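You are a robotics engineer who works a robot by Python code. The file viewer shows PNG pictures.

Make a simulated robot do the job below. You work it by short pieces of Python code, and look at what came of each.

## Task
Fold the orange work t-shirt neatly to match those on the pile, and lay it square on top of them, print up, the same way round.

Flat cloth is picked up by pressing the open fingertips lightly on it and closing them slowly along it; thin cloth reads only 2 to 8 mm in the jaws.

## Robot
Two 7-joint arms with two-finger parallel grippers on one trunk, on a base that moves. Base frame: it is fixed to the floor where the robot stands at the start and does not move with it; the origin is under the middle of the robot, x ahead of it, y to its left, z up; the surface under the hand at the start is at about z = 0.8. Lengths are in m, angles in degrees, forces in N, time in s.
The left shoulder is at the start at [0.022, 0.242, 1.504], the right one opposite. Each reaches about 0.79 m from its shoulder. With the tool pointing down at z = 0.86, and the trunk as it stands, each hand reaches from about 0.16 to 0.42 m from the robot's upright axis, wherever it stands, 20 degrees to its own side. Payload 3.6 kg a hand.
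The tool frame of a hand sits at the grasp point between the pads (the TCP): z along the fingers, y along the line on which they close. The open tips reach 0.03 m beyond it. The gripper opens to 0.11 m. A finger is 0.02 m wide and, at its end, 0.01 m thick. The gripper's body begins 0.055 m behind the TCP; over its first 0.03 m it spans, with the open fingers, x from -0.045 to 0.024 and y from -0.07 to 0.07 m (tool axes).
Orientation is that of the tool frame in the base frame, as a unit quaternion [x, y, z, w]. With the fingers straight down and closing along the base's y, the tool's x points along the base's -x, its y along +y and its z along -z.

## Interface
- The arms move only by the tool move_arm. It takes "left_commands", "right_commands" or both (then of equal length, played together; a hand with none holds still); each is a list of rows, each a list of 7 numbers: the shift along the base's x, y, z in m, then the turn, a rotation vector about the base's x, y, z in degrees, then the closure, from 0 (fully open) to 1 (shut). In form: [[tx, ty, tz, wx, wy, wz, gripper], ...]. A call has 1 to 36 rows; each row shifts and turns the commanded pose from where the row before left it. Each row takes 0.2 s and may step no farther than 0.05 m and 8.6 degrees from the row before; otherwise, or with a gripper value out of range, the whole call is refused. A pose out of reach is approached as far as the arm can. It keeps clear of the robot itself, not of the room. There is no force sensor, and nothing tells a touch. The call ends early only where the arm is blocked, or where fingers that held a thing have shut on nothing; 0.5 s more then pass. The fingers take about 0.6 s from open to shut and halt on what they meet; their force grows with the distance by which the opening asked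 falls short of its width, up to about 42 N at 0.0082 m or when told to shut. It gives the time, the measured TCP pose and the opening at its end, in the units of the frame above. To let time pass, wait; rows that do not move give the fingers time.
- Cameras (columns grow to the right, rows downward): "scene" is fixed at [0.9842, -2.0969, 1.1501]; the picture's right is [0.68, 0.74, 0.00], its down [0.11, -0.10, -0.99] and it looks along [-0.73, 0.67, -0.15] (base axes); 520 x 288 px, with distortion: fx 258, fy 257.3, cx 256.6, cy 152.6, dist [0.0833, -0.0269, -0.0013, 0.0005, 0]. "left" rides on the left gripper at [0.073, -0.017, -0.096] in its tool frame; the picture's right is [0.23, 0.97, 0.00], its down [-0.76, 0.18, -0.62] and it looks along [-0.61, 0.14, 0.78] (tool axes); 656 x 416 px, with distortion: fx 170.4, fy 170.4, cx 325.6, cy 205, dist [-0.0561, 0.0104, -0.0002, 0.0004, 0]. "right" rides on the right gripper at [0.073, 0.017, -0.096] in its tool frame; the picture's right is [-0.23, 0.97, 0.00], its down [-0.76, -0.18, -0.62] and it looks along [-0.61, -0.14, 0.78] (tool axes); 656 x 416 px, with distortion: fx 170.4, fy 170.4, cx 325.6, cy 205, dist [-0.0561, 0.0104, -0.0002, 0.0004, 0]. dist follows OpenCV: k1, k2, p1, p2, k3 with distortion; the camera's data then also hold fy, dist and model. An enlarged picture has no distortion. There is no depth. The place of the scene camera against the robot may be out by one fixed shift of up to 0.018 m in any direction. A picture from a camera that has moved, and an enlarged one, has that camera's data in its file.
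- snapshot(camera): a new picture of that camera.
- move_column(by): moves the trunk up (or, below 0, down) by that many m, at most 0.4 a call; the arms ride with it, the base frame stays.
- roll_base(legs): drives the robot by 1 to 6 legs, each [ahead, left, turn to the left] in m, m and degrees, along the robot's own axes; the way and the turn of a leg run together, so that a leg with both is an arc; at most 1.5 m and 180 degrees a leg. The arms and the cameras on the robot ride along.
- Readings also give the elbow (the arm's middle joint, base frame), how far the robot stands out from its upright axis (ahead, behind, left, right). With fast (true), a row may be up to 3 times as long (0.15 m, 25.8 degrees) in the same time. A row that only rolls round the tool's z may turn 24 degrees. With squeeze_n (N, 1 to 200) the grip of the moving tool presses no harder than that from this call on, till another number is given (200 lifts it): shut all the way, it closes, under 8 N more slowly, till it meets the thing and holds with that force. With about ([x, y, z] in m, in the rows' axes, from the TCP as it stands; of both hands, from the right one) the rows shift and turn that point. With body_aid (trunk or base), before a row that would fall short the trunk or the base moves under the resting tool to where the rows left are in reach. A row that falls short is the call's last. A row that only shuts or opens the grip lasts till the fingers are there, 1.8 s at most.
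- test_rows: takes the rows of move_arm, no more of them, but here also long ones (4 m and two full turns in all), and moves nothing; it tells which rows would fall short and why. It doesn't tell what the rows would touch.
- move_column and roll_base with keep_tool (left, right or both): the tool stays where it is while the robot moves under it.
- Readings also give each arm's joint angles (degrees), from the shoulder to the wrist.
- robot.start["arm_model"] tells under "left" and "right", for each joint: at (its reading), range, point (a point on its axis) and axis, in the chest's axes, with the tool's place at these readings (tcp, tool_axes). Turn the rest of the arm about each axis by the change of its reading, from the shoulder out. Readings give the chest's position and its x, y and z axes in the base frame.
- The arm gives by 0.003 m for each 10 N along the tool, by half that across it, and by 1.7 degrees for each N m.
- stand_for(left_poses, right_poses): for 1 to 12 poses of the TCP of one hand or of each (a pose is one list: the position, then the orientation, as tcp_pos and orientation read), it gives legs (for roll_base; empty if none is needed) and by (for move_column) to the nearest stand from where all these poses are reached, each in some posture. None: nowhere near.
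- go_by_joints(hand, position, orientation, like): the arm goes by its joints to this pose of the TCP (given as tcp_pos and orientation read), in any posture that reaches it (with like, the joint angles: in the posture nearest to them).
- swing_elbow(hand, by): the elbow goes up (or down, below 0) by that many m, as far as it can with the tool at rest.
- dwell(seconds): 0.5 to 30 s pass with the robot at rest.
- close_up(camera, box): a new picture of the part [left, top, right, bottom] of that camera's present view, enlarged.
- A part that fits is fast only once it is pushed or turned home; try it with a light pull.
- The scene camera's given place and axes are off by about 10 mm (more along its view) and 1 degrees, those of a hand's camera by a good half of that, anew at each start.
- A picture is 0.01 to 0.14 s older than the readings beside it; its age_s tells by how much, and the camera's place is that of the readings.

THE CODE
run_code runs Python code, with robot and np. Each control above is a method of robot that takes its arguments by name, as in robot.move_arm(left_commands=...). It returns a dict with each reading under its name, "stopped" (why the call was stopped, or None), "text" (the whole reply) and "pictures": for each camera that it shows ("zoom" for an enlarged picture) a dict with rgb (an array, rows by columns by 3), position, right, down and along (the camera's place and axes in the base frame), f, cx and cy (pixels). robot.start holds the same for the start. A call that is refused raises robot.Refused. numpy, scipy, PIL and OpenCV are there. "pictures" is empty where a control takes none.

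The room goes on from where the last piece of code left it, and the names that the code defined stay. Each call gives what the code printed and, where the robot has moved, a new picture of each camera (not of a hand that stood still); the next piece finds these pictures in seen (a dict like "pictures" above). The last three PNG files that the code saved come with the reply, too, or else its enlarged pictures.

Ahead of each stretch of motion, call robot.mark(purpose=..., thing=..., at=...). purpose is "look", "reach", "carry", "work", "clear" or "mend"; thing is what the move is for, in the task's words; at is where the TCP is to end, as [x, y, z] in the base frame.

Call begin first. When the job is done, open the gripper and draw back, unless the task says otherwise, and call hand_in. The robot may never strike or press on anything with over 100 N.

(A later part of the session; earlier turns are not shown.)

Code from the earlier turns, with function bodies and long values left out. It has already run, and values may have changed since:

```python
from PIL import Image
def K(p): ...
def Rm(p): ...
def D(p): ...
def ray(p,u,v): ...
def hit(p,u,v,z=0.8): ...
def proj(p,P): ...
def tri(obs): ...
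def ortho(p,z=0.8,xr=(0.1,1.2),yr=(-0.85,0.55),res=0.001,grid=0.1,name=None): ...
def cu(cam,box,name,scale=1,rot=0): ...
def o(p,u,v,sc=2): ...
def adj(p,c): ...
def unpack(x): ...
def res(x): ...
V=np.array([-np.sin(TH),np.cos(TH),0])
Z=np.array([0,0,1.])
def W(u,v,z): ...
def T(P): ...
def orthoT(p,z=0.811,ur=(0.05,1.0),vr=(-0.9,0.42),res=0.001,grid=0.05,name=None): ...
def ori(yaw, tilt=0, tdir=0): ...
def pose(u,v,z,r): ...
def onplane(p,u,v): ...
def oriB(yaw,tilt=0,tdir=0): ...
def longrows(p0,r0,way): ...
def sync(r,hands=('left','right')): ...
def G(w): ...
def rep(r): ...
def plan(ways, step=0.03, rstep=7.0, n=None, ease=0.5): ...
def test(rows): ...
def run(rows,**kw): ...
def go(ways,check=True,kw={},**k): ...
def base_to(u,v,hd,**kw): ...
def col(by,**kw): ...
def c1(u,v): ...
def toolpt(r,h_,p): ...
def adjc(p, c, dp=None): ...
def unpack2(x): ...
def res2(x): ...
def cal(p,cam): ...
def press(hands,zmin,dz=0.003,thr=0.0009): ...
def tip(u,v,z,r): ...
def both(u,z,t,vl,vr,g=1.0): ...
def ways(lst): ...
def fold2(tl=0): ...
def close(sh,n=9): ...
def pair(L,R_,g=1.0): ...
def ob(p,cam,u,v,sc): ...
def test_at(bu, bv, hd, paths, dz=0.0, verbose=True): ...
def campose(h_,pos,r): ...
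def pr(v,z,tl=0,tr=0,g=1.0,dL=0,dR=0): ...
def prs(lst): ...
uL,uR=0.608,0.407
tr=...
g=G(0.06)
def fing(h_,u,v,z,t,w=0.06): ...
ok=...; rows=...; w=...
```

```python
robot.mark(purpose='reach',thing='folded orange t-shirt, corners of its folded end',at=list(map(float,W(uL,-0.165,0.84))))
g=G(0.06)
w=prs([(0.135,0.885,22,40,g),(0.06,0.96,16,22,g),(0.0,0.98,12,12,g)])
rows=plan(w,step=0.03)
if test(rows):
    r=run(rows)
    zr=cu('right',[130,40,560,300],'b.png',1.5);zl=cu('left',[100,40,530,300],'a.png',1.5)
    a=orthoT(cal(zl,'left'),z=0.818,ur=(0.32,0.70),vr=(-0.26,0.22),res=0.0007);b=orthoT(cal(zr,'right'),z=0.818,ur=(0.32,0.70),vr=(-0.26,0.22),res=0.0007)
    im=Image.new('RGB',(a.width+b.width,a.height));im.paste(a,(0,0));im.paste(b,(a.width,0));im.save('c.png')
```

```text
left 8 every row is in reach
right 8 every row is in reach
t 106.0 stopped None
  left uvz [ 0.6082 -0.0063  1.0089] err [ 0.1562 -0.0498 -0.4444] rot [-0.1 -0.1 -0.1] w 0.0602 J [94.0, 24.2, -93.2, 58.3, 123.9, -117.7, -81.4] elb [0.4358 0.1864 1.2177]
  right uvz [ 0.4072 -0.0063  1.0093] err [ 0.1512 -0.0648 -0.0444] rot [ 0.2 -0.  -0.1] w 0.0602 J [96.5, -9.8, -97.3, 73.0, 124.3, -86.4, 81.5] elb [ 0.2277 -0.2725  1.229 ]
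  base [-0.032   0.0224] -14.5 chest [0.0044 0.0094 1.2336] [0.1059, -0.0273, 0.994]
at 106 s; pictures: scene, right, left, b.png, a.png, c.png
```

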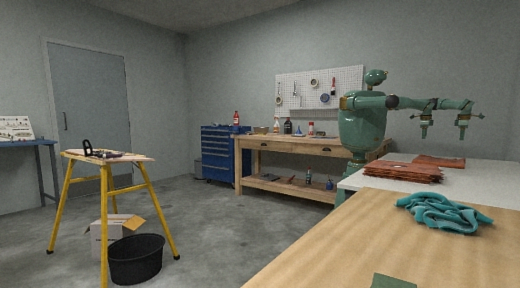

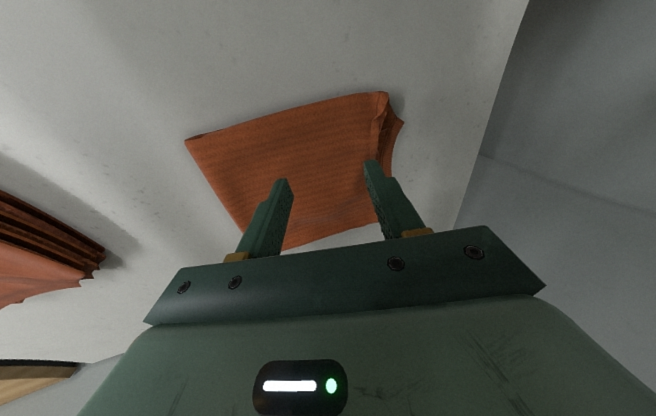

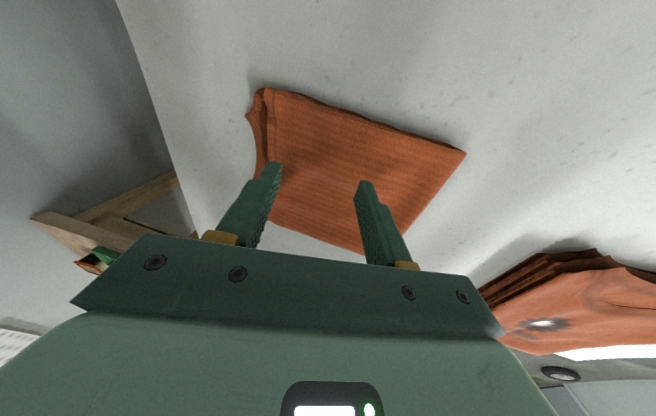

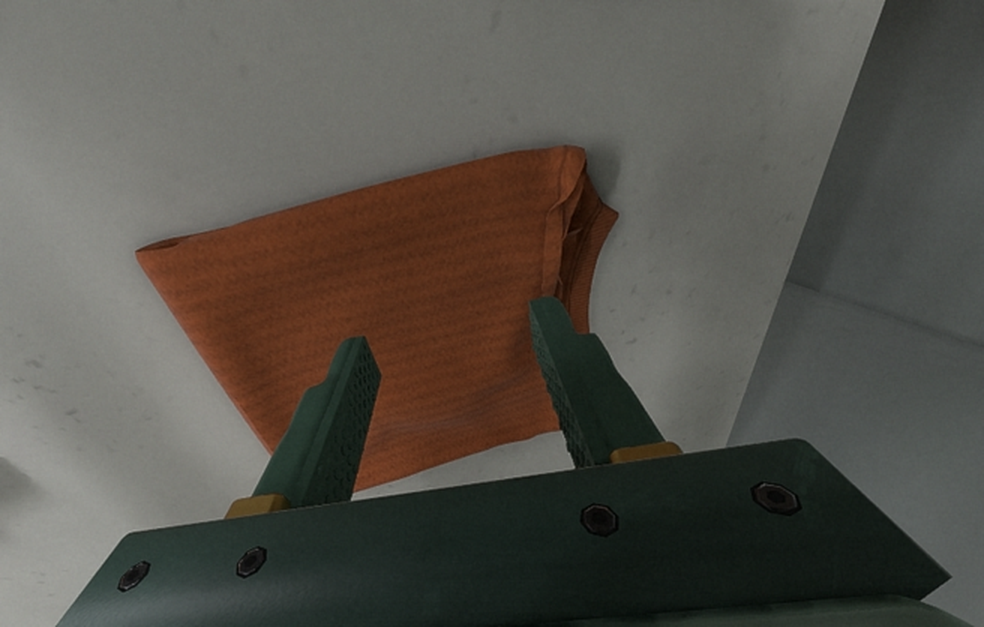

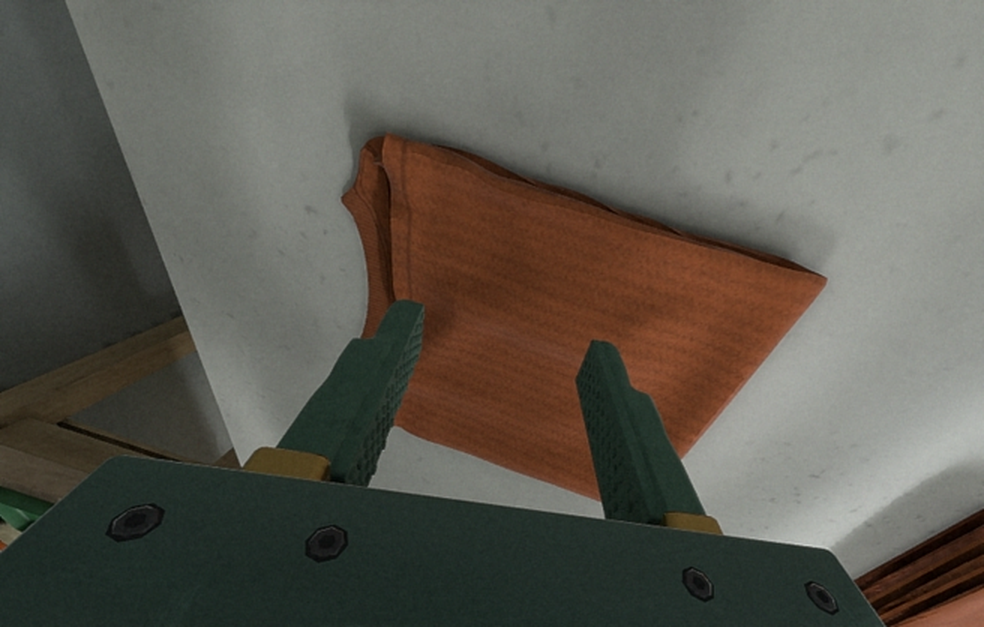

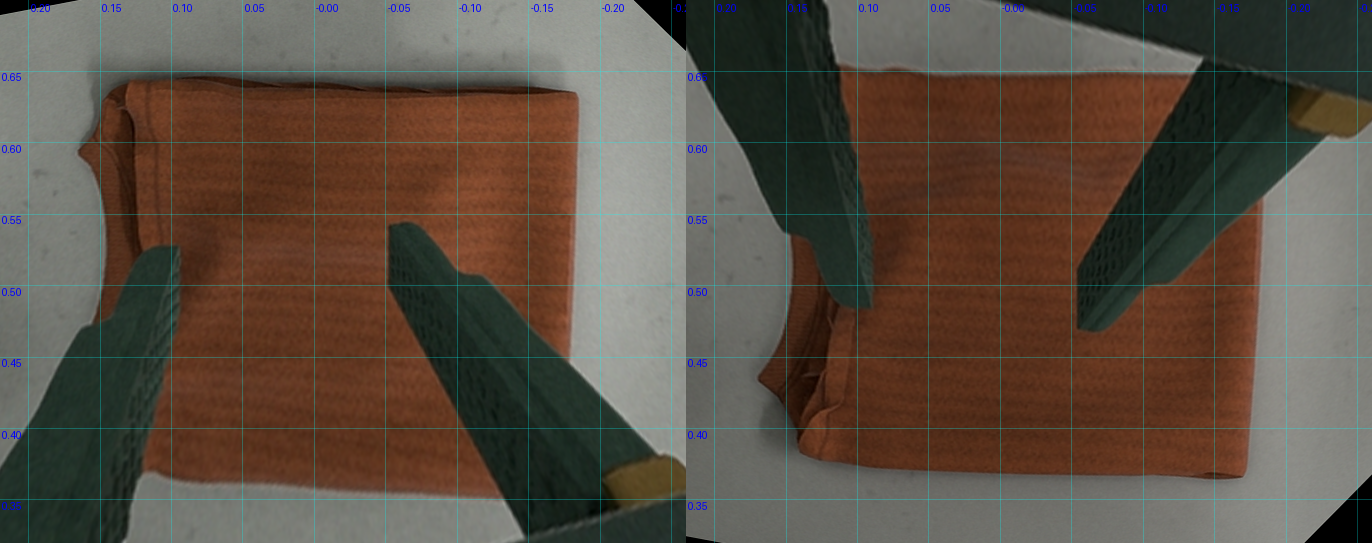

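```python
uL,uR=0.605,0.401
for bv in (-0.12,-0.15,-0.18):
    test_at(-0.03,bv,-25,prs([(-0.165,0.90,10,10),(-0.168,0.806,10,10),(-0.145,0.81,10,10),(-0.145,0.95,5,5)]))
def carry(cu_,cv,z,ang,t,sep=0.204,g=1.0):
    # ang: turn of the packet from its place on the table; t: lean of the fingers along the closing line (+ toward the hem-side finger)
    a=np.radians(ang);d=np.array([np.cos(a),np.sin(a)])*sep/2
    rl=ori(-180+ang,t,90+ang);rr=ori(ang,t,90+ang)
    return (tip(cu_+d[0],cv+d[1],z,rl),rl,g),(tip(cu_-d[0],cv-d[1],z,rr),rr,g)
def cars(lst):
    b=[carry(*a) for a in lst];return {'left':[x[0] for x in b],'right':[x[1] for x in b]}
for dz in (0.2,0.27):
  for bu in (-0.05,-0.08,-0.11):
    for te in (-30,-45):
      print(dz,te,end=' ')
      test_at(bu,-0.594,0,cars([(0.42,-0.75,1.2,25,0),(0.45,-0.66,1.2,60,0),(0.55,-0.594,1.2,90,-15),(0.62,-0.594,1.19,90,-28),(0.5,-0.594,1.08,90,-28),(0.36,-0.594,0.97,90,-28),(0.222,-0.594,0.87,90,te),(0.2,-0.594,0.91,90,te)]),dz=dz)
```

```text
(-0.03, -0.12, -25) every row is in reach
(-0.03, -0.15, -25) every row is in reach
(-0.03, -0.18, -25) right hand would fall short: row 3 (row 3: joint 2 at its end (1 is at the shoulder); short by 0.004 m and 0.0 degrees)
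0.2 -30 (-0.05, -0.594, 0) left hand would fall short: row 1 (row 1: joint 2 at its end (1 is at the shoulder); short by 0.035 m and 1.0 degrees)
0.2 -45 (-0.05, -0.594, 0) left hand would fall short: row 1 (row 1: joint 2 at its end (1 is at the shoulder); short by 0.035 m and 1.0 degrees)
0.2 -30 (-0.08, -0.594, 0) left hand would fall short: row 1, 2 (row 1: joint 2 at its end (1 is at the shoulder); short by 0.091 m and 4.0 degrees)
0.2 -45 (-0.08, -0.594, 0) left hand would fall short: row 1, 2 (row 1: joint 2 at its end (1 is at the shoulder); short by 0.091 m and 4.0 degrees)
0.2 -30 (-0.11, -0.594, 0) left hand would fall short: row 1, 2 (row 1: the arm is stretched; short by 0.145 m and 5.0 degrees)
0.2 -45 (-0.11, -0.594, 0) left hand would fall short: row 1, 2 (row 1: the arm is stretched; short by 0.145 m and 5.0 degrees)
0.27 -30 (-0.05, -0.594, 0) left hand would fall short: row 1, 2 (row 1: joint 2 at its end (1 is at the shoulder); short by 0.046 m and 1.0 degrees)
0.27 -45 (-0.05, -0.594, 0) left hand would fall short: row 1, 2 (row 1: joint 2 at its end (1 is at the shoulder); short by 0.046 m and 1.0 degrees)
0.27 -30 (-0.08, -0.594, 0) left hand would fall short: row 1, 2 (row 1: joint 2 at its end (1 is at the shoulder); short by 0.105 m and 3.0 degrees)
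0.27 -45 (-0.08, -0.594, 0) left hand would fall short: row 1, 2 (row 1: joint 2 at its end (1 is at the shoulder); short by 0.105 m and 3.0 degrees)
0.27 -30 (-0.11, -0.594, 0) left hand would fall short: row 1, 2 (row 1: the arm is stretched; short by 0.153 m and 6.0 degrees)
0.27 -45 (-0.11, -0.594, 0) left hand would fall short: row 1, 2 (row 1: the arm is stretched; short by 0.153 m and 6.0 degrees)
at 106 s; pictures: scene
```

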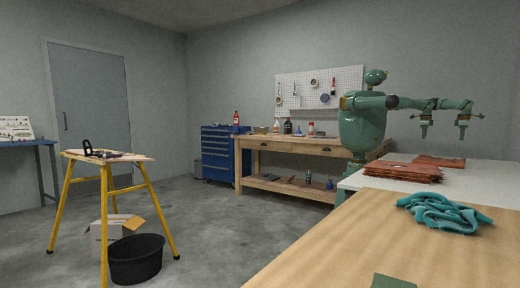

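```python
robot.mark(purpose='reach',thing='folded orange t-shirt, corners of its folded end',at=list(map(float,W(uL,-0.172,0.836))))
base_to(-0.03,-0.14,-25)
g=G(0.056)
def two(vl_,vr_,zl_,zr_,t,g):
    a=ori(-180,t,90);b=ori(0,t,90)
    return {'left':[(tip(uL,vl_,zl_,a),a,g)],'right':[(tip(uR,vr_,zr_,b),b,g)]}
r=go(two(-0.169,-0.158,0.85,0.85,10,g),step=0.025)
zr=cu('right',[220,80,440,250],'b.png',1.5);zl=cu('left',[220,80,440,250],'a.png',1.5)
a=orthoT(cal(zl,'left'),z=0.815,ur=(0.5,0.68),vr=(-0.23,-0.08),res=0.0003,grid=0.01);b=orthoT(cal(zr,'right'),z=0.815,ur=(0.33,0.51),vr=(-0.23,-0.08),res=0.0003,grid=0.01)
im=Image.new('RGB',(a.width+b.width,a.height));im.paste(a,(0,0));im.paste(b,(a.width,0));im.save('c.png')
```

```text
t 107.7 stopped None
  left uvz [ 0.6081 -0.1687  1.0093] err [0. 0. 0.] rot [0. 0. 0.] w 0.0602 J [94.1, 24.3, -93.2, 58.4, 124.0, -117.7, -81.2] elb [0.4363 0.0235 1.219 ]
  right uvz [ 0.4073 -0.1686  1.0092] err [0. 0. 0.] rot [0. 0. 0.] w 0.0602 J [96.5, -9.9, -97.4, 72.8, 124.5, -86.6, 81.5] elb [ 0.2284 -0.4344  1.2289]
  base [-0.0296 -0.1367] -14.6 chest [ 0.0049 -0.1522  1.2334] [0.1057, -0.0266, 0.994]
left 6 every row is in reach
right 6 every row is in reach
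t 109.5 stopped None
  left uvz [ 0.604  -0.1753  0.8795] err [-1.0242 -1.0998 -0.0442] rot [ 0.1  0.1 -0. ] w 0.0571 J [79.8, 19.2, -90.8, 47.8, 107.6, -100.5, -93.0] elb [0.4201 0.0013 1.145 ]
  right uvz [ 0.3998 -0.1641  0.8796] err [-1.2483 -0.8486  0.0558] rot [ 0.3 -0.1 -0.2] w 0.0571 J [81.8, -13.7, -104.8, 64.4, 109.9, -77.3, 75.7] elb [ 0.2207 -0.4096  1.151 ]
  base [-0.0297 -0.1368] -14.7 chest [ 0.0044 -0.1534  1.2335] [0.1056, -0.0277, 0.994]
at 110 s; pictures: scene, right, left, b.png, a.png, c.png
```

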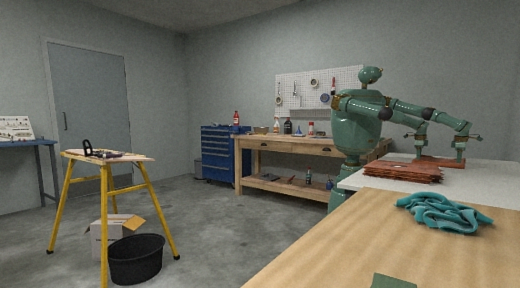

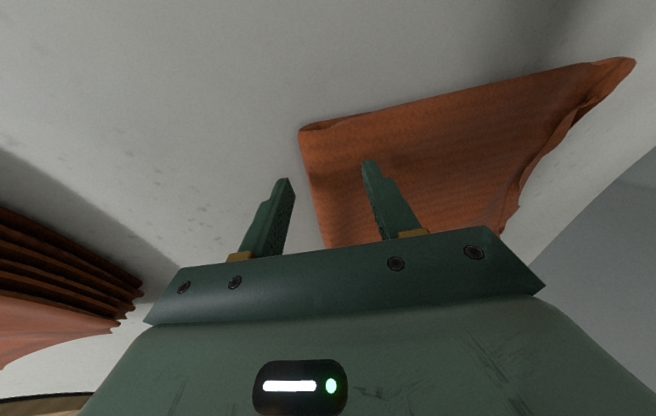

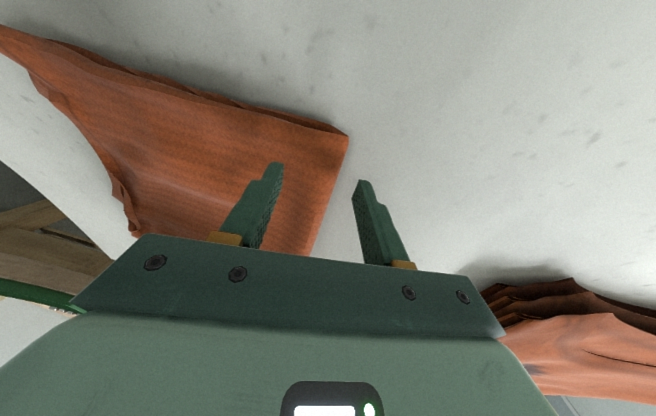

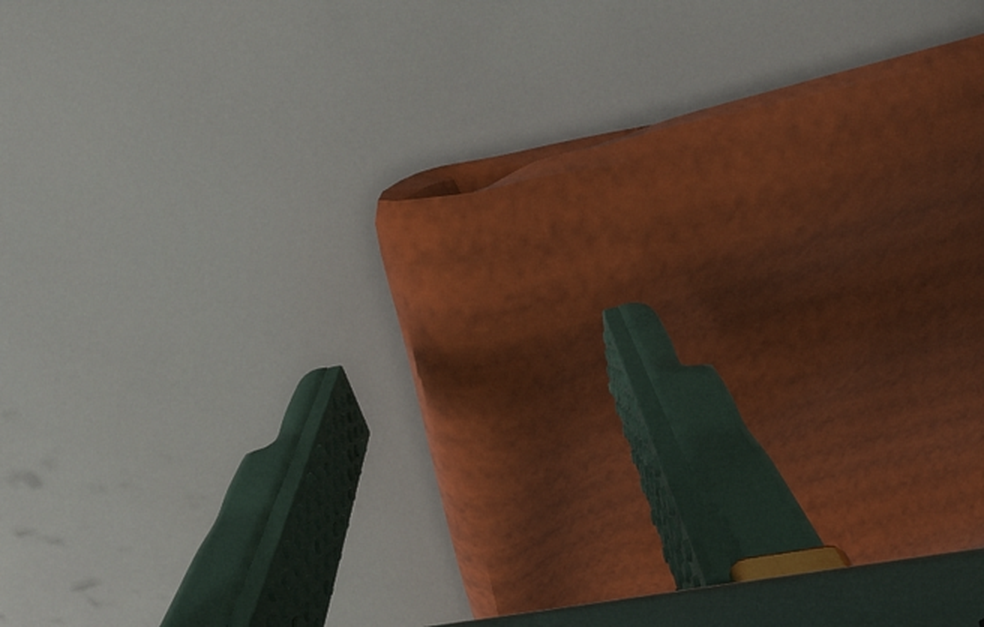

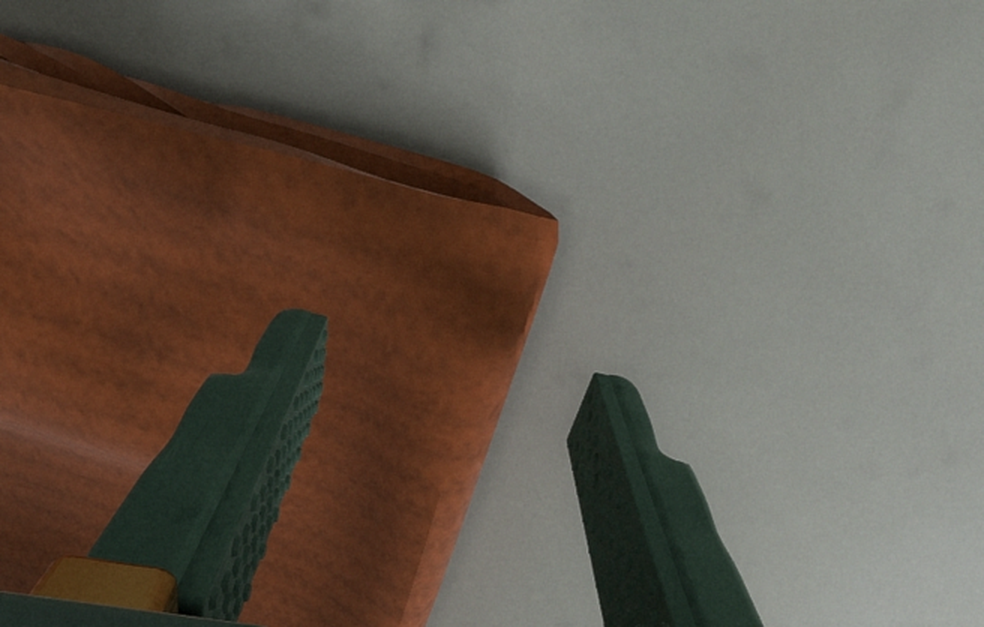

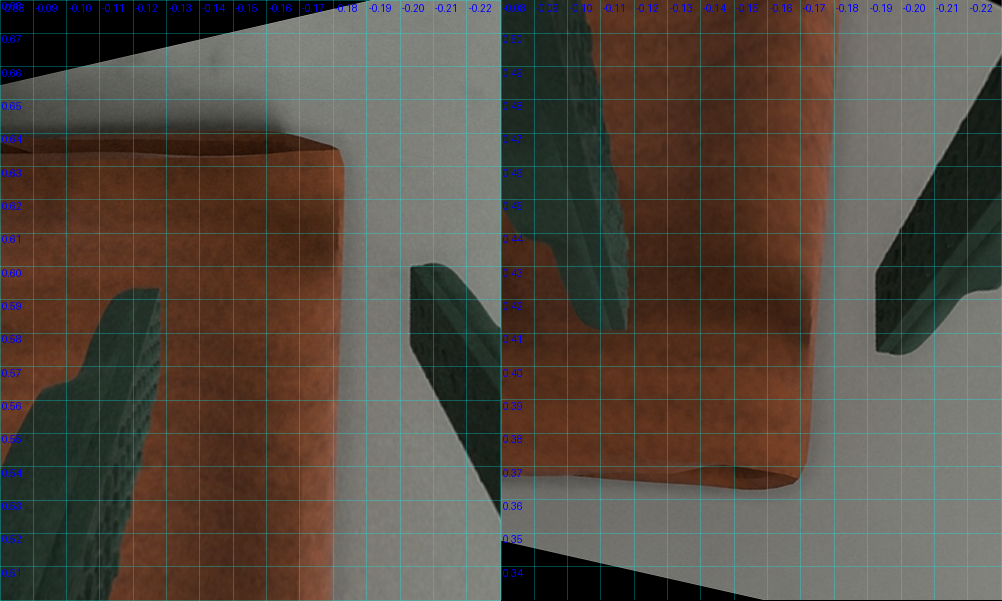

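```python
uL,uR=0.606,0.402
r=go(two(-0.165,-0.156,0.812,0.812,10,g),step=0.012)
press(['left','right'],0.828,dz=0.0025,thr=0.0012)
d=(V*np.cos(np.radians(10))+Z*np.sin(np.radians(10))*0.5)*0.021
r=close({'left':d,'right':d},11)
zl=cu('left',[230,100,410,240],'a.png',1.5);zr=cu('right',[230,100,410,240],'b.png',1.5);zs=cu('scene',[395,145,475,185],'c.png',2.5)
```

```text
left 4 every row is in reach
right 4 every row is in reach
t 110.8 stopped None
  left uvz [ 0.6058 -0.1713  0.8418] err [-0.1661 -1.069   0.2558] rot [ 0.1  0.1 -0. ] w 0.0571 J [76.0, 16.0, -90.1, 40.1, 103.7, -95.2, -99.0] elb [ 0.4105 -0.0135  1.125 ]
  right uvz [ 0.4011 -0.1627  0.8414] err [-0.8775 -1.4735 -0.1442] rot [ 0.2  0.  -0.1] w 0.0575 J [76.6, -15.8, -106.0, 57.7, 106.7, -74.7, 71.2] elb [ 0.213  -0.395   1.1257]
  base [-0.0297 -0.1368] -14.7 chest [ 0.0044 -0.1534  1.2335] [0.1056, -0.0277, 0.994]
left cmd 0.8390 meas 0.8392 give -0.0001 111.4
right cmd 0.8390 meas 0.8393 give 0.0004 111.4
left cmd 0.8365 meas 0.8370 give 0.0002 112.6
right cmd 0.8365 meas 0.8370 give 0.0006 112.6
left cmd 0.8340 meas 0.8368 give 0.0025 113.0
right cmd 0.8340 meas 0.8368 give 0.0029 113.0
t 113.0 stopped None
  left uvz [ 0.6052 -0.1713  0.8368] err [-0.7743 -1.0591  2.7558] rot [ 0.3 -0.1  0.1] w 0.0568 J [75.4, 15.2, -90.0, 38.3, 103.1, -94.3, -100.2] elb [ 0.4085 -0.017   1.1221]
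  right uvz [ 0.4012 -0.162   0.8368] err [-0.8495 -0.7669  2.7558] rot [ 0.3 -0.1 -0.2] w 0.0571 J [75.8, -16.3, -106.1, 56.3, 106.3, -74.4, 70.4] elb [ 0.2128 -0.3918  1.123 ]
  base [-0.0297 -0.1368] -14.7 chest [ 0.0031 -0.1534  1.2337] [0.1044, -0.0278, 0.9942]
t 115.7 stopped None
  left uvz [ 0.6053 -0.1518  0.838 ] err [-0.6525 -2.2417  2.1325] rot [ 0.1  0.  -0.1] w 0.0085 J [76.1, 20.1, -92.4, 44.9, 104.5, -93.5, -98.7] elb [0.4153 0.0083 1.1258]
  right uvz [ 0.4018 -0.1426  0.8415] err [-0.2359 -2.0398  5.6325] rot [ 0.5  0.2 -0.3] w 0.0088 J [75.3, -19.6, -105.5, 53.2, 106.9, -75.4, 70.8] elb [ 0.2131 -0.3735  1.1232]
  base [-0.0297 -0.1368] -14.7 chest [ 0.0032 -0.1538  1.2334] [0.1047, -0.0282, 0.9941]
at 116 s; pictures: scene, right, left, a.png, b.png, c.png
```

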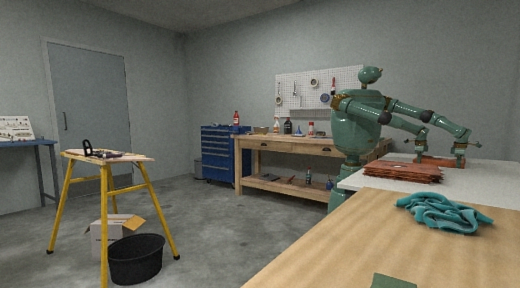

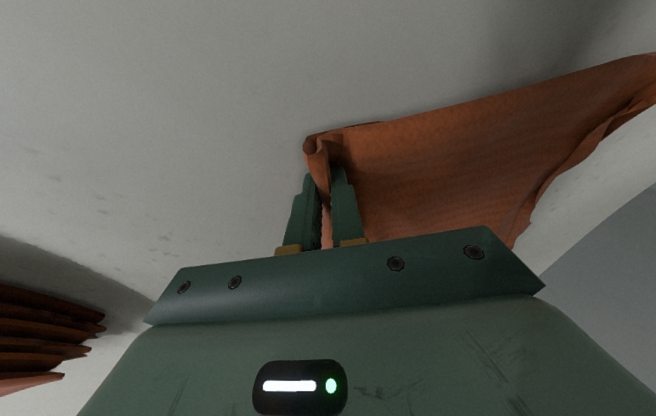

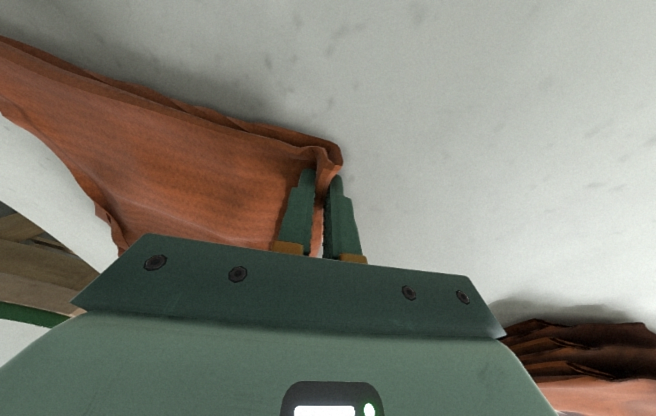

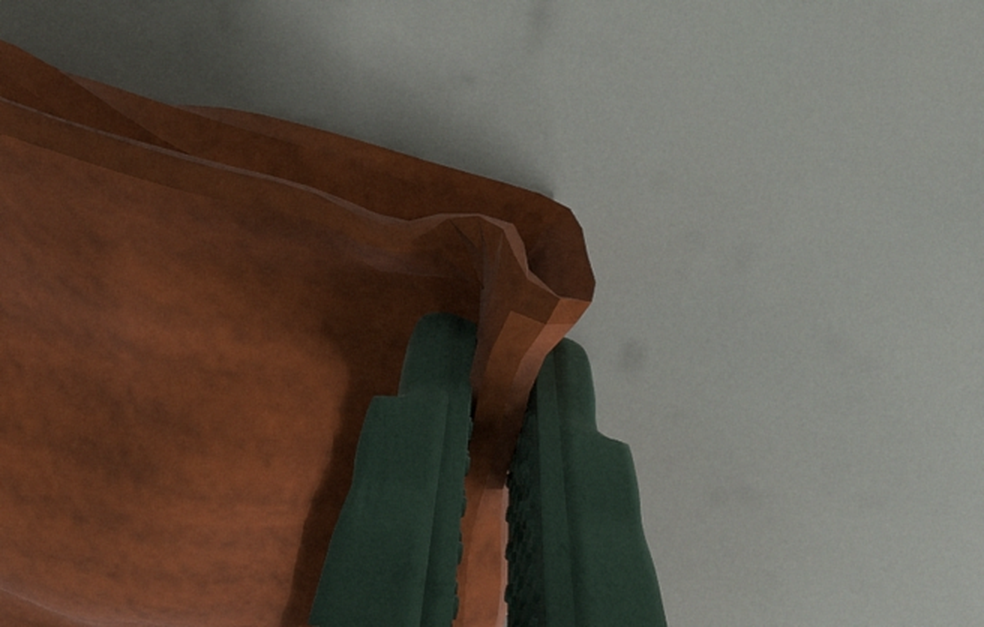

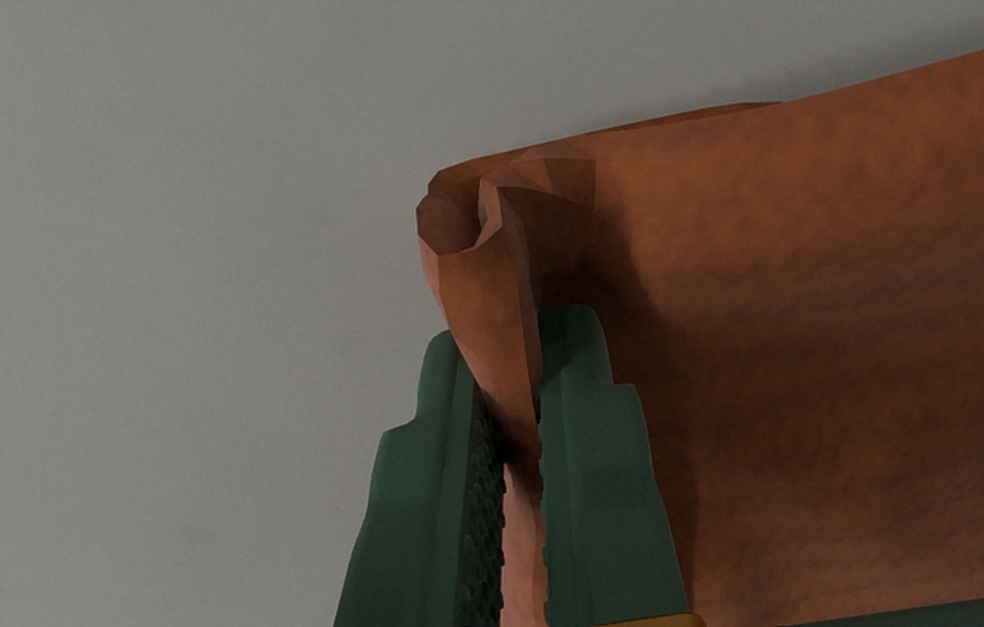

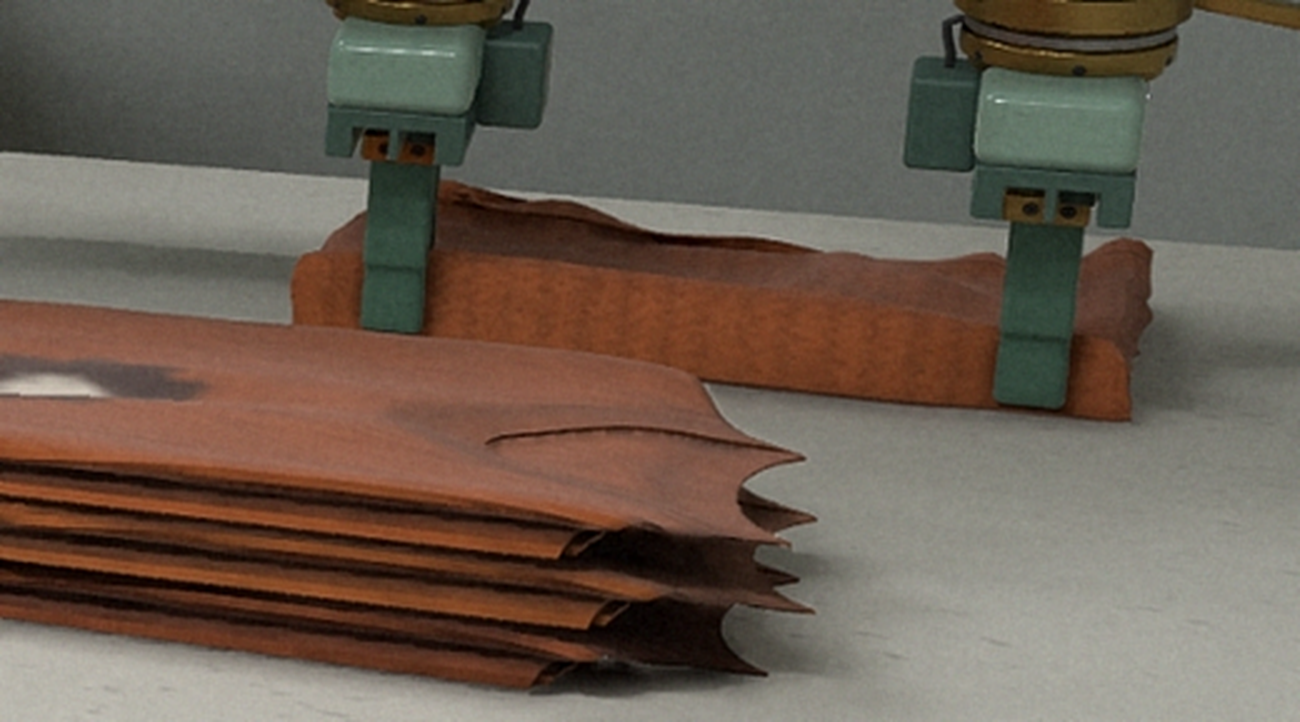

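```python
robot.mark(purpose='carry',thing='folded orange t-shirt to the pile',at=list(map(float,W(0.21,-0.492,0.895))))
sep=0.206
w=cars([(0.504,-0.136,0.86,0,8,sep),(0.495,-0.125,0.92,0,4,sep),(0.475,-0.12,0.985,0,0,sep)])
r=go(w,step=0.022)
assert not r['stopped']
r=col(0.24)
zl=cu('left',[200,60,460,270],'a.png',1.5);zr=cu('right',[200,60,460,270],'b.png',1.5);zs=cu('scene',[385,85,485,185],'c.png',2.5)
```

```text
left 9 every row is in reach
right 9 every row is in reach
t 118.0 stopped None
  left uvz [ 0.5782 -0.1223  1.0159] err [ 0.2238 -2.2895  0.9   ] rot [0.3 0.1 0.3] w 0.0082 J [92.6, 43.1, -88.8, 83.0, 121.7, -107.7, -80.3] elb [0.4297 0.1255 1.216 ]
  right uvz [ 0.3729 -0.1216  1.0151] err [ 0.8731 -1.6086  0.1   ] rot [ 0.2  0.1 -0.1] w 0.0085 J [101.0, -21.5, -100.0, 71.2, 127.3, -96.0, 95.5] elb [ 0.2317 -0.3719  1.2499]
  base [-0.0297 -0.1368] -14.7 chest [ 0.0049 -0.1535  1.2335] [0.1059, -0.0277, 0.994]
t 121.6 stopped None
  left uvz [ 0.5781 -0.1218  1.2549] err [0. 0. 0.] rot [0. 0. 0.] w 0.0082 J [78.5, 36.2, -73.8, 70.8, 117.0, -117.0, -82.7] elb [0.3999 0.1066 1.425 ]
  right uvz [ 0.3726 -0.1215  1.2544] err [0. 0. 0.] rot [0. 0. 0.] w 0.0085 J [92.0, -22.2, -97.9, 62.7, 125.7, -99.9, 90.1] elb [ 0.1995 -0.3526  1.4769]
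  base [-0.0297 -0.1368] -14.7 chest [-0.0277 -0.1382  1.4732] [0.0092, -0.0022, 1.0]
at 122 s; pictures: scene, right, left, a.png, b.png, c.png
```

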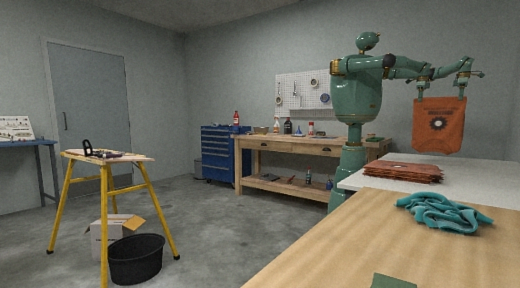

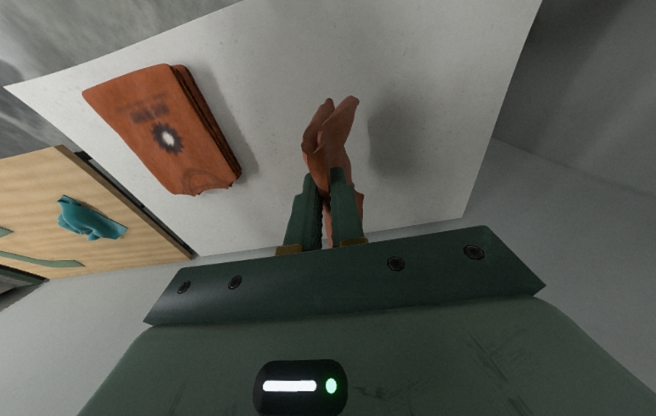

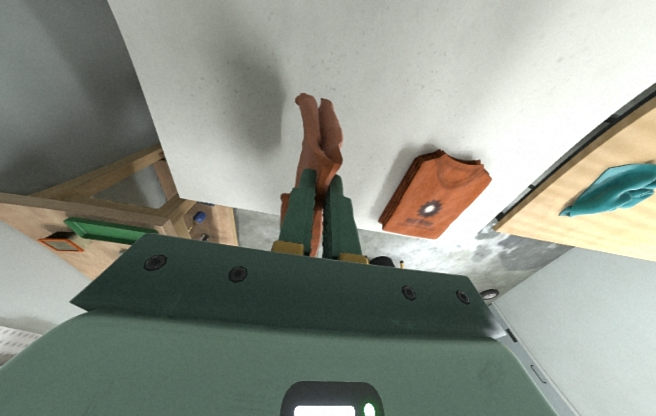

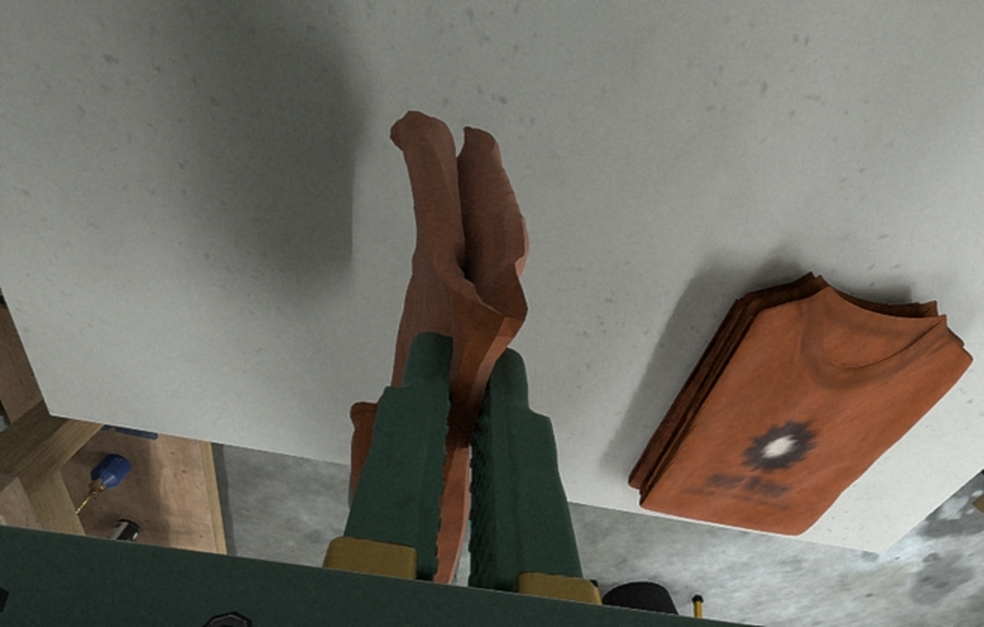

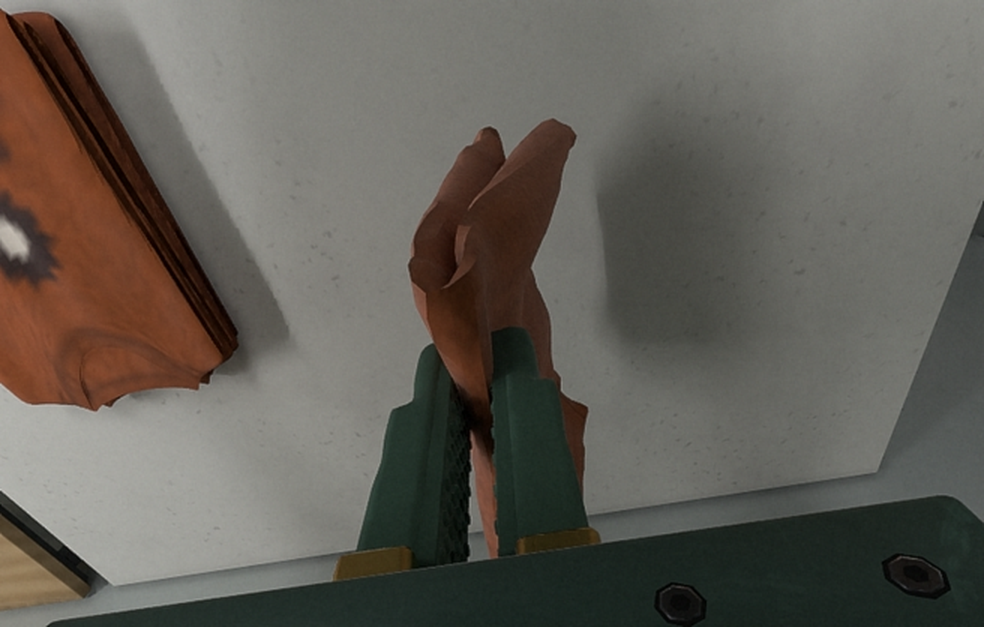

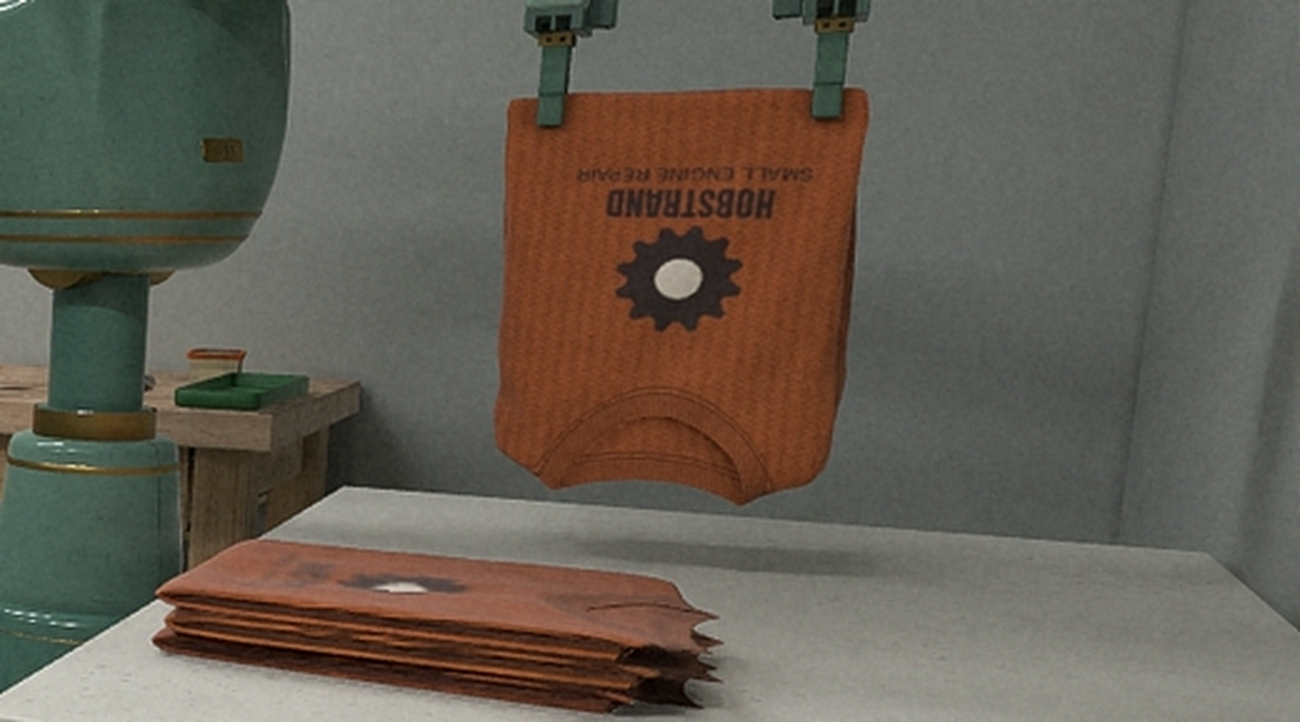

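```python
P10=dict(seen)
def onv(p,u,v,vv):
    d=ray(p,u,v);o_=np.array(p['position']);return o_+d*(vv-o_@V)/(d@V)
for nm,px in {'topN':(510,100),'topF':(866,89),'tipN':(550,126),'tipF':(827,118),'print':(678,278),'colN':(553,489),'colF':(739,505),'shN':(497,447),'shF':(818,480)}.items():
    print(nm,T(onv(*ob(zs,'scene',*px,2.5),-0.128)))
pl=cu('left',[370,135,510,250],'a.png',2);pr_=cu('right',[70,50,260,210],'b.png',2)
a=orthoT(cal(pl,'left'),z=0.85,ur=(0.14,0.6),vr=(-0.8,-0.4),res=0.0006);b=orthoT(cal(pr_,'right'),z=0.85,ur=(0.14,0.6),vr=(-0.8,-0.4),res=0.0006)
im=Image.new('RGB',(a.width+b.width,a.height));im.paste(a,(0,0));im.paste(b,(a.width,0));im.save('c.png')
for bu in (-0.07,-0.10):
  for te in (-30,-42):
    test_at(bu,-0.594,0,cars([(0.446+bu,-0.39,1.225,25,0),(0.48,-0.52,1.225,60,-8),(0.625,-0.594,1.20,90,-28),(0.5,-0.594,1.08,90,-28),(0.36,-0.594,0.97,90,-28),(0.222,-0.594,0.87,90,te),(0.18,-0.594,0.89,90,te),(0.19,-0.594,0.98,90,-10)]))
```

```text
topN [ 0.3359 -0.128   1.2467]
topF [ 0.6045 -0.128   1.2466]
tipN [ 0.3705 -0.128   1.2214]
tipF [ 0.5795 -0.128   1.2226]
print [ 0.4821 -0.128   1.0809]
colN [ 0.3984 -0.128   0.8776]
colF [ 0.5448 -0.128   0.8754]
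shN [ 0.3489 -0.128   0.9146]
shF [ 0.6004 -0.128   0.9031]
(-0.07, -0.594, 0) every row is in reach
(-0.07, -0.594, 0) every row is in reach
(-0.1, -0.594, 0) left hand would fall short: row 3 (row 3: the arm is stretched; short by 0.04 m and 13.0 degrees) | right hand would fall short: row 3 (row 3: the arm is stretched; short by 0.038 m and 6.0 degrees)
(-0.1, -0.594, 0) left hand would fall short: row 3 (row 3: the arm is stretched; short by 0.04 m and 13.0 degrees) | right hand would fall short: row 3 (row 3: the arm is stretched; short by 0.038 m and 6.0 degrees)
at 122 s; pictures: scene, a.png, b.png, c.png
```

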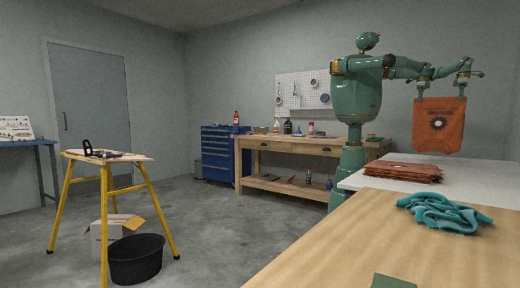

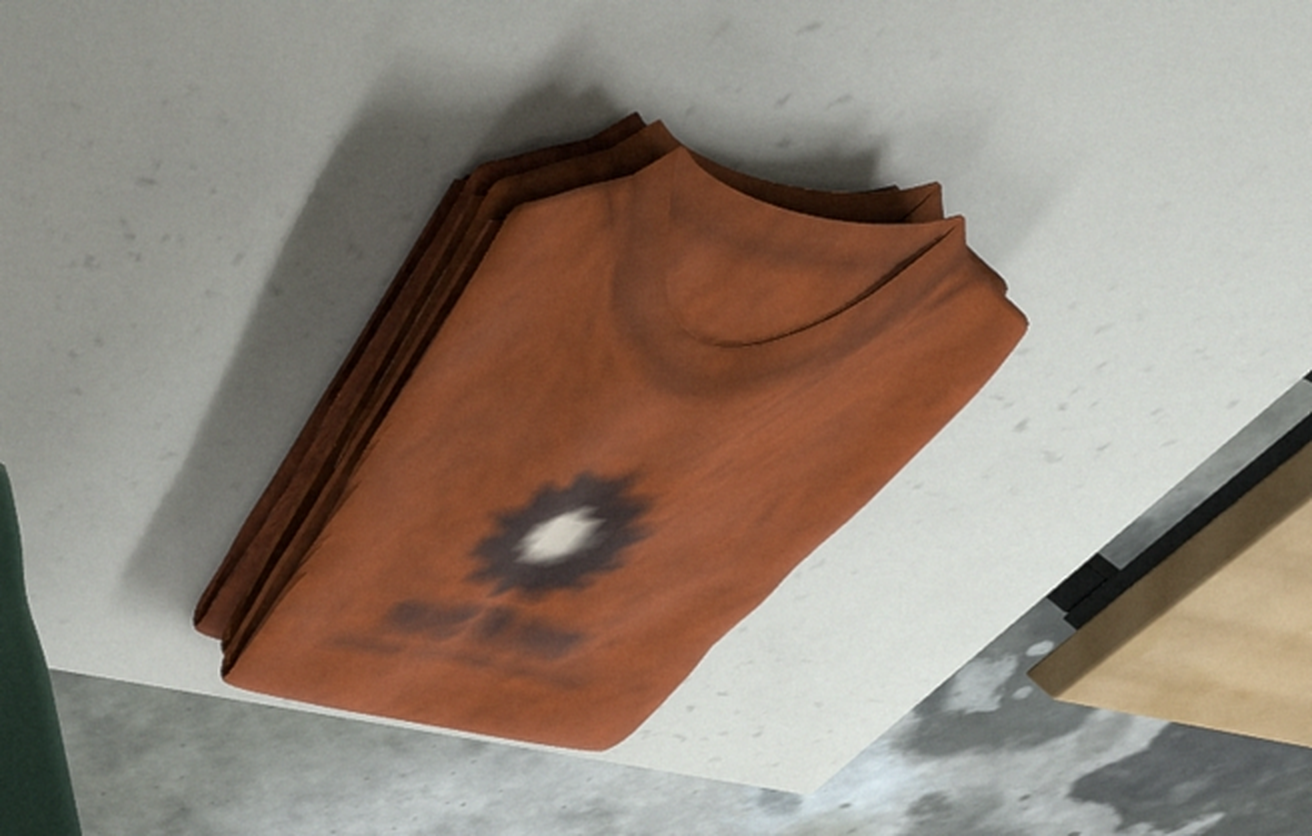

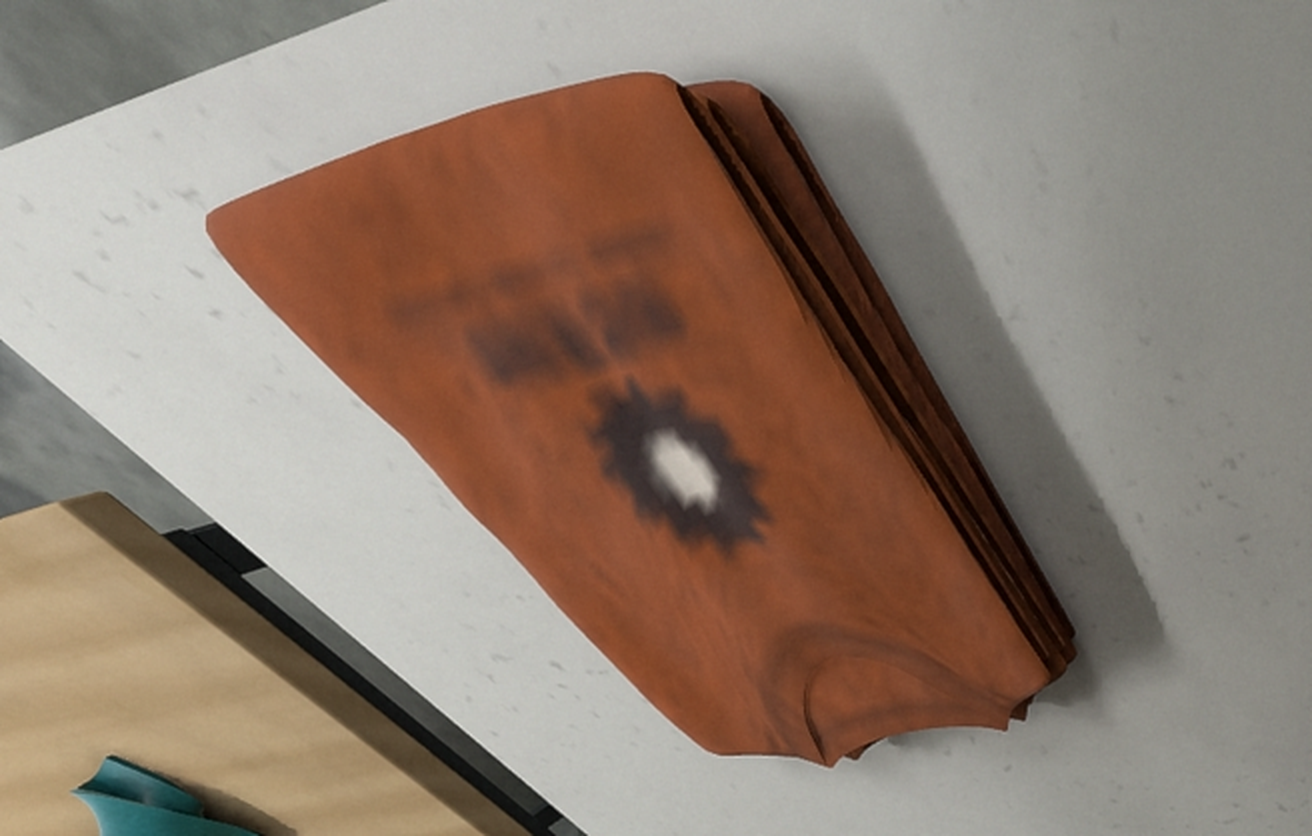

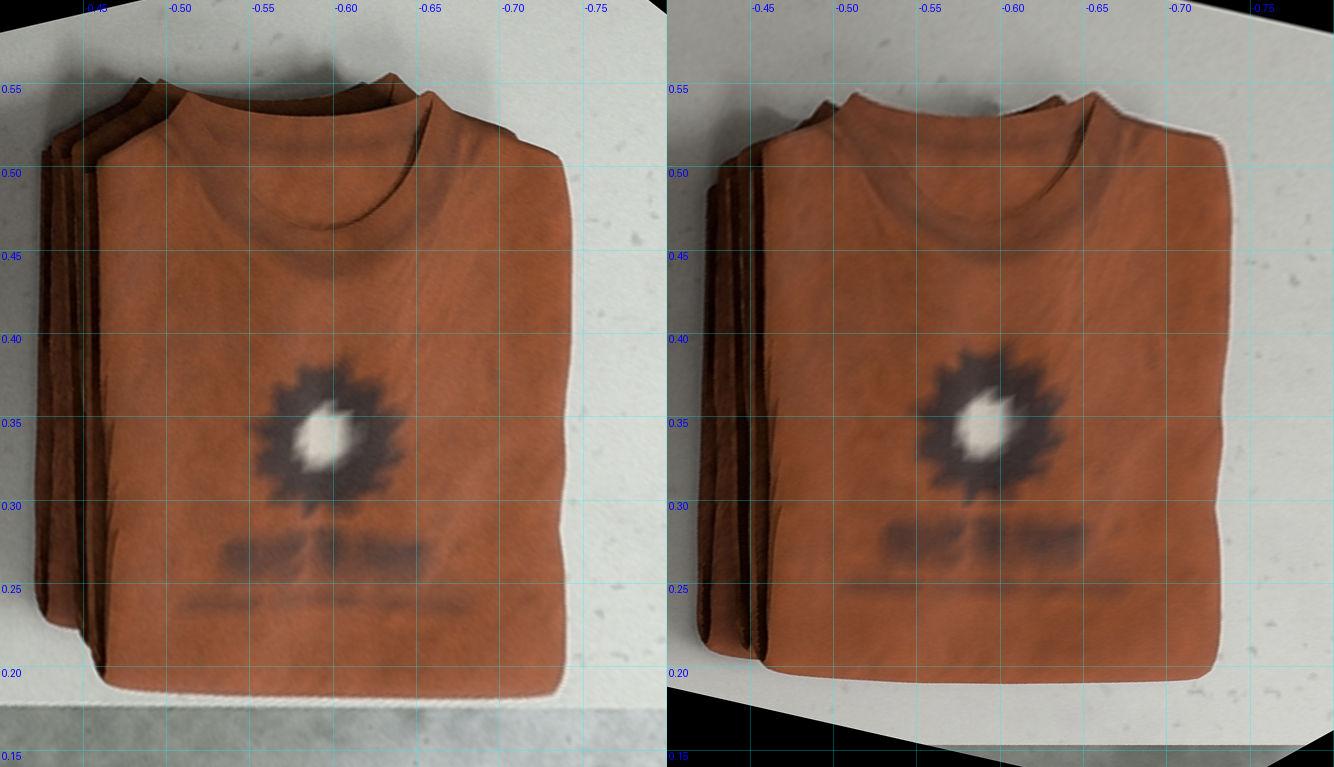

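```python
r=base_to(-0.068,-0.585,0)
assert not r['stopped']
cv=-0.590
for (ue,te) in [(0.61,-26),(0.60,-26),(0.59,-28)]:
    w=cars([(0.47,-0.51,1.24,58,-8,sep),(0.565,-0.575,1.235,84,-20,sep),(ue,cv,1.21,90,te,sep)])
    rows=plan(w,step=0.022,rstep=5,ease=0.8);ok=test(rows)
    if ok:break
if ok:
    r=run(rows)
    zs=cu('scene',[375,85,495,195],'c.png',2.5)
```

```text
t 125.2 stopped None
  left uvz [ 0.4761 -0.3011  1.2553] err [0. 0. 0.] rot [0. 0. 0.] w 0.0082 J [78.6, 36.2, -73.8, 70.9, 117.1, -117.1, -82.7] elb [ 0.2173 -0.1731  1.426 ]
  right uvz [ 0.2899 -0.3887  1.2546] err [0. 0. 0.] rot [0. 0. 0.] w 0.0085 J [92.0, -22.3, -97.8, 62.5, 125.8, -100.1, 90.1] elb [ 0.2333 -0.6732  1.477 ]
  base [-0.0691 -0.5797] 10.7 chest [-0.0641 -0.576   1.4733] [0.0088, 0.0033, 1.0]
left 21 left hand would fall short: row 18, 19, 20, 21 (row 18: the arm would meet the other arm; short by 0.013 m and 3.0 degrees; the last pose is in reach with the trunk moved by -0.1 m; with body_aid the robot looks for a place from which the rows are in reach)
left 21 left hand would fall short: row 19, 20, 21 (row 19: the arm would meet the other arm; short by 0.011 m and 2.0 degrees; the last pose is in reach with the trunk moved by -0.05 m; with body_aid the robot looks for a place from which the rows are in reach)
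left 21 left hand would fall short: row 20 (row 20: the arm would meet the other arm; short by 0.01 m and 2.0 degrees; the last pose is in reach with the trunk moved by -0.05 m; with body_aid the robot looks for a place from which the rows are in reach)
at 126 s; pictures: scene, right, left
```

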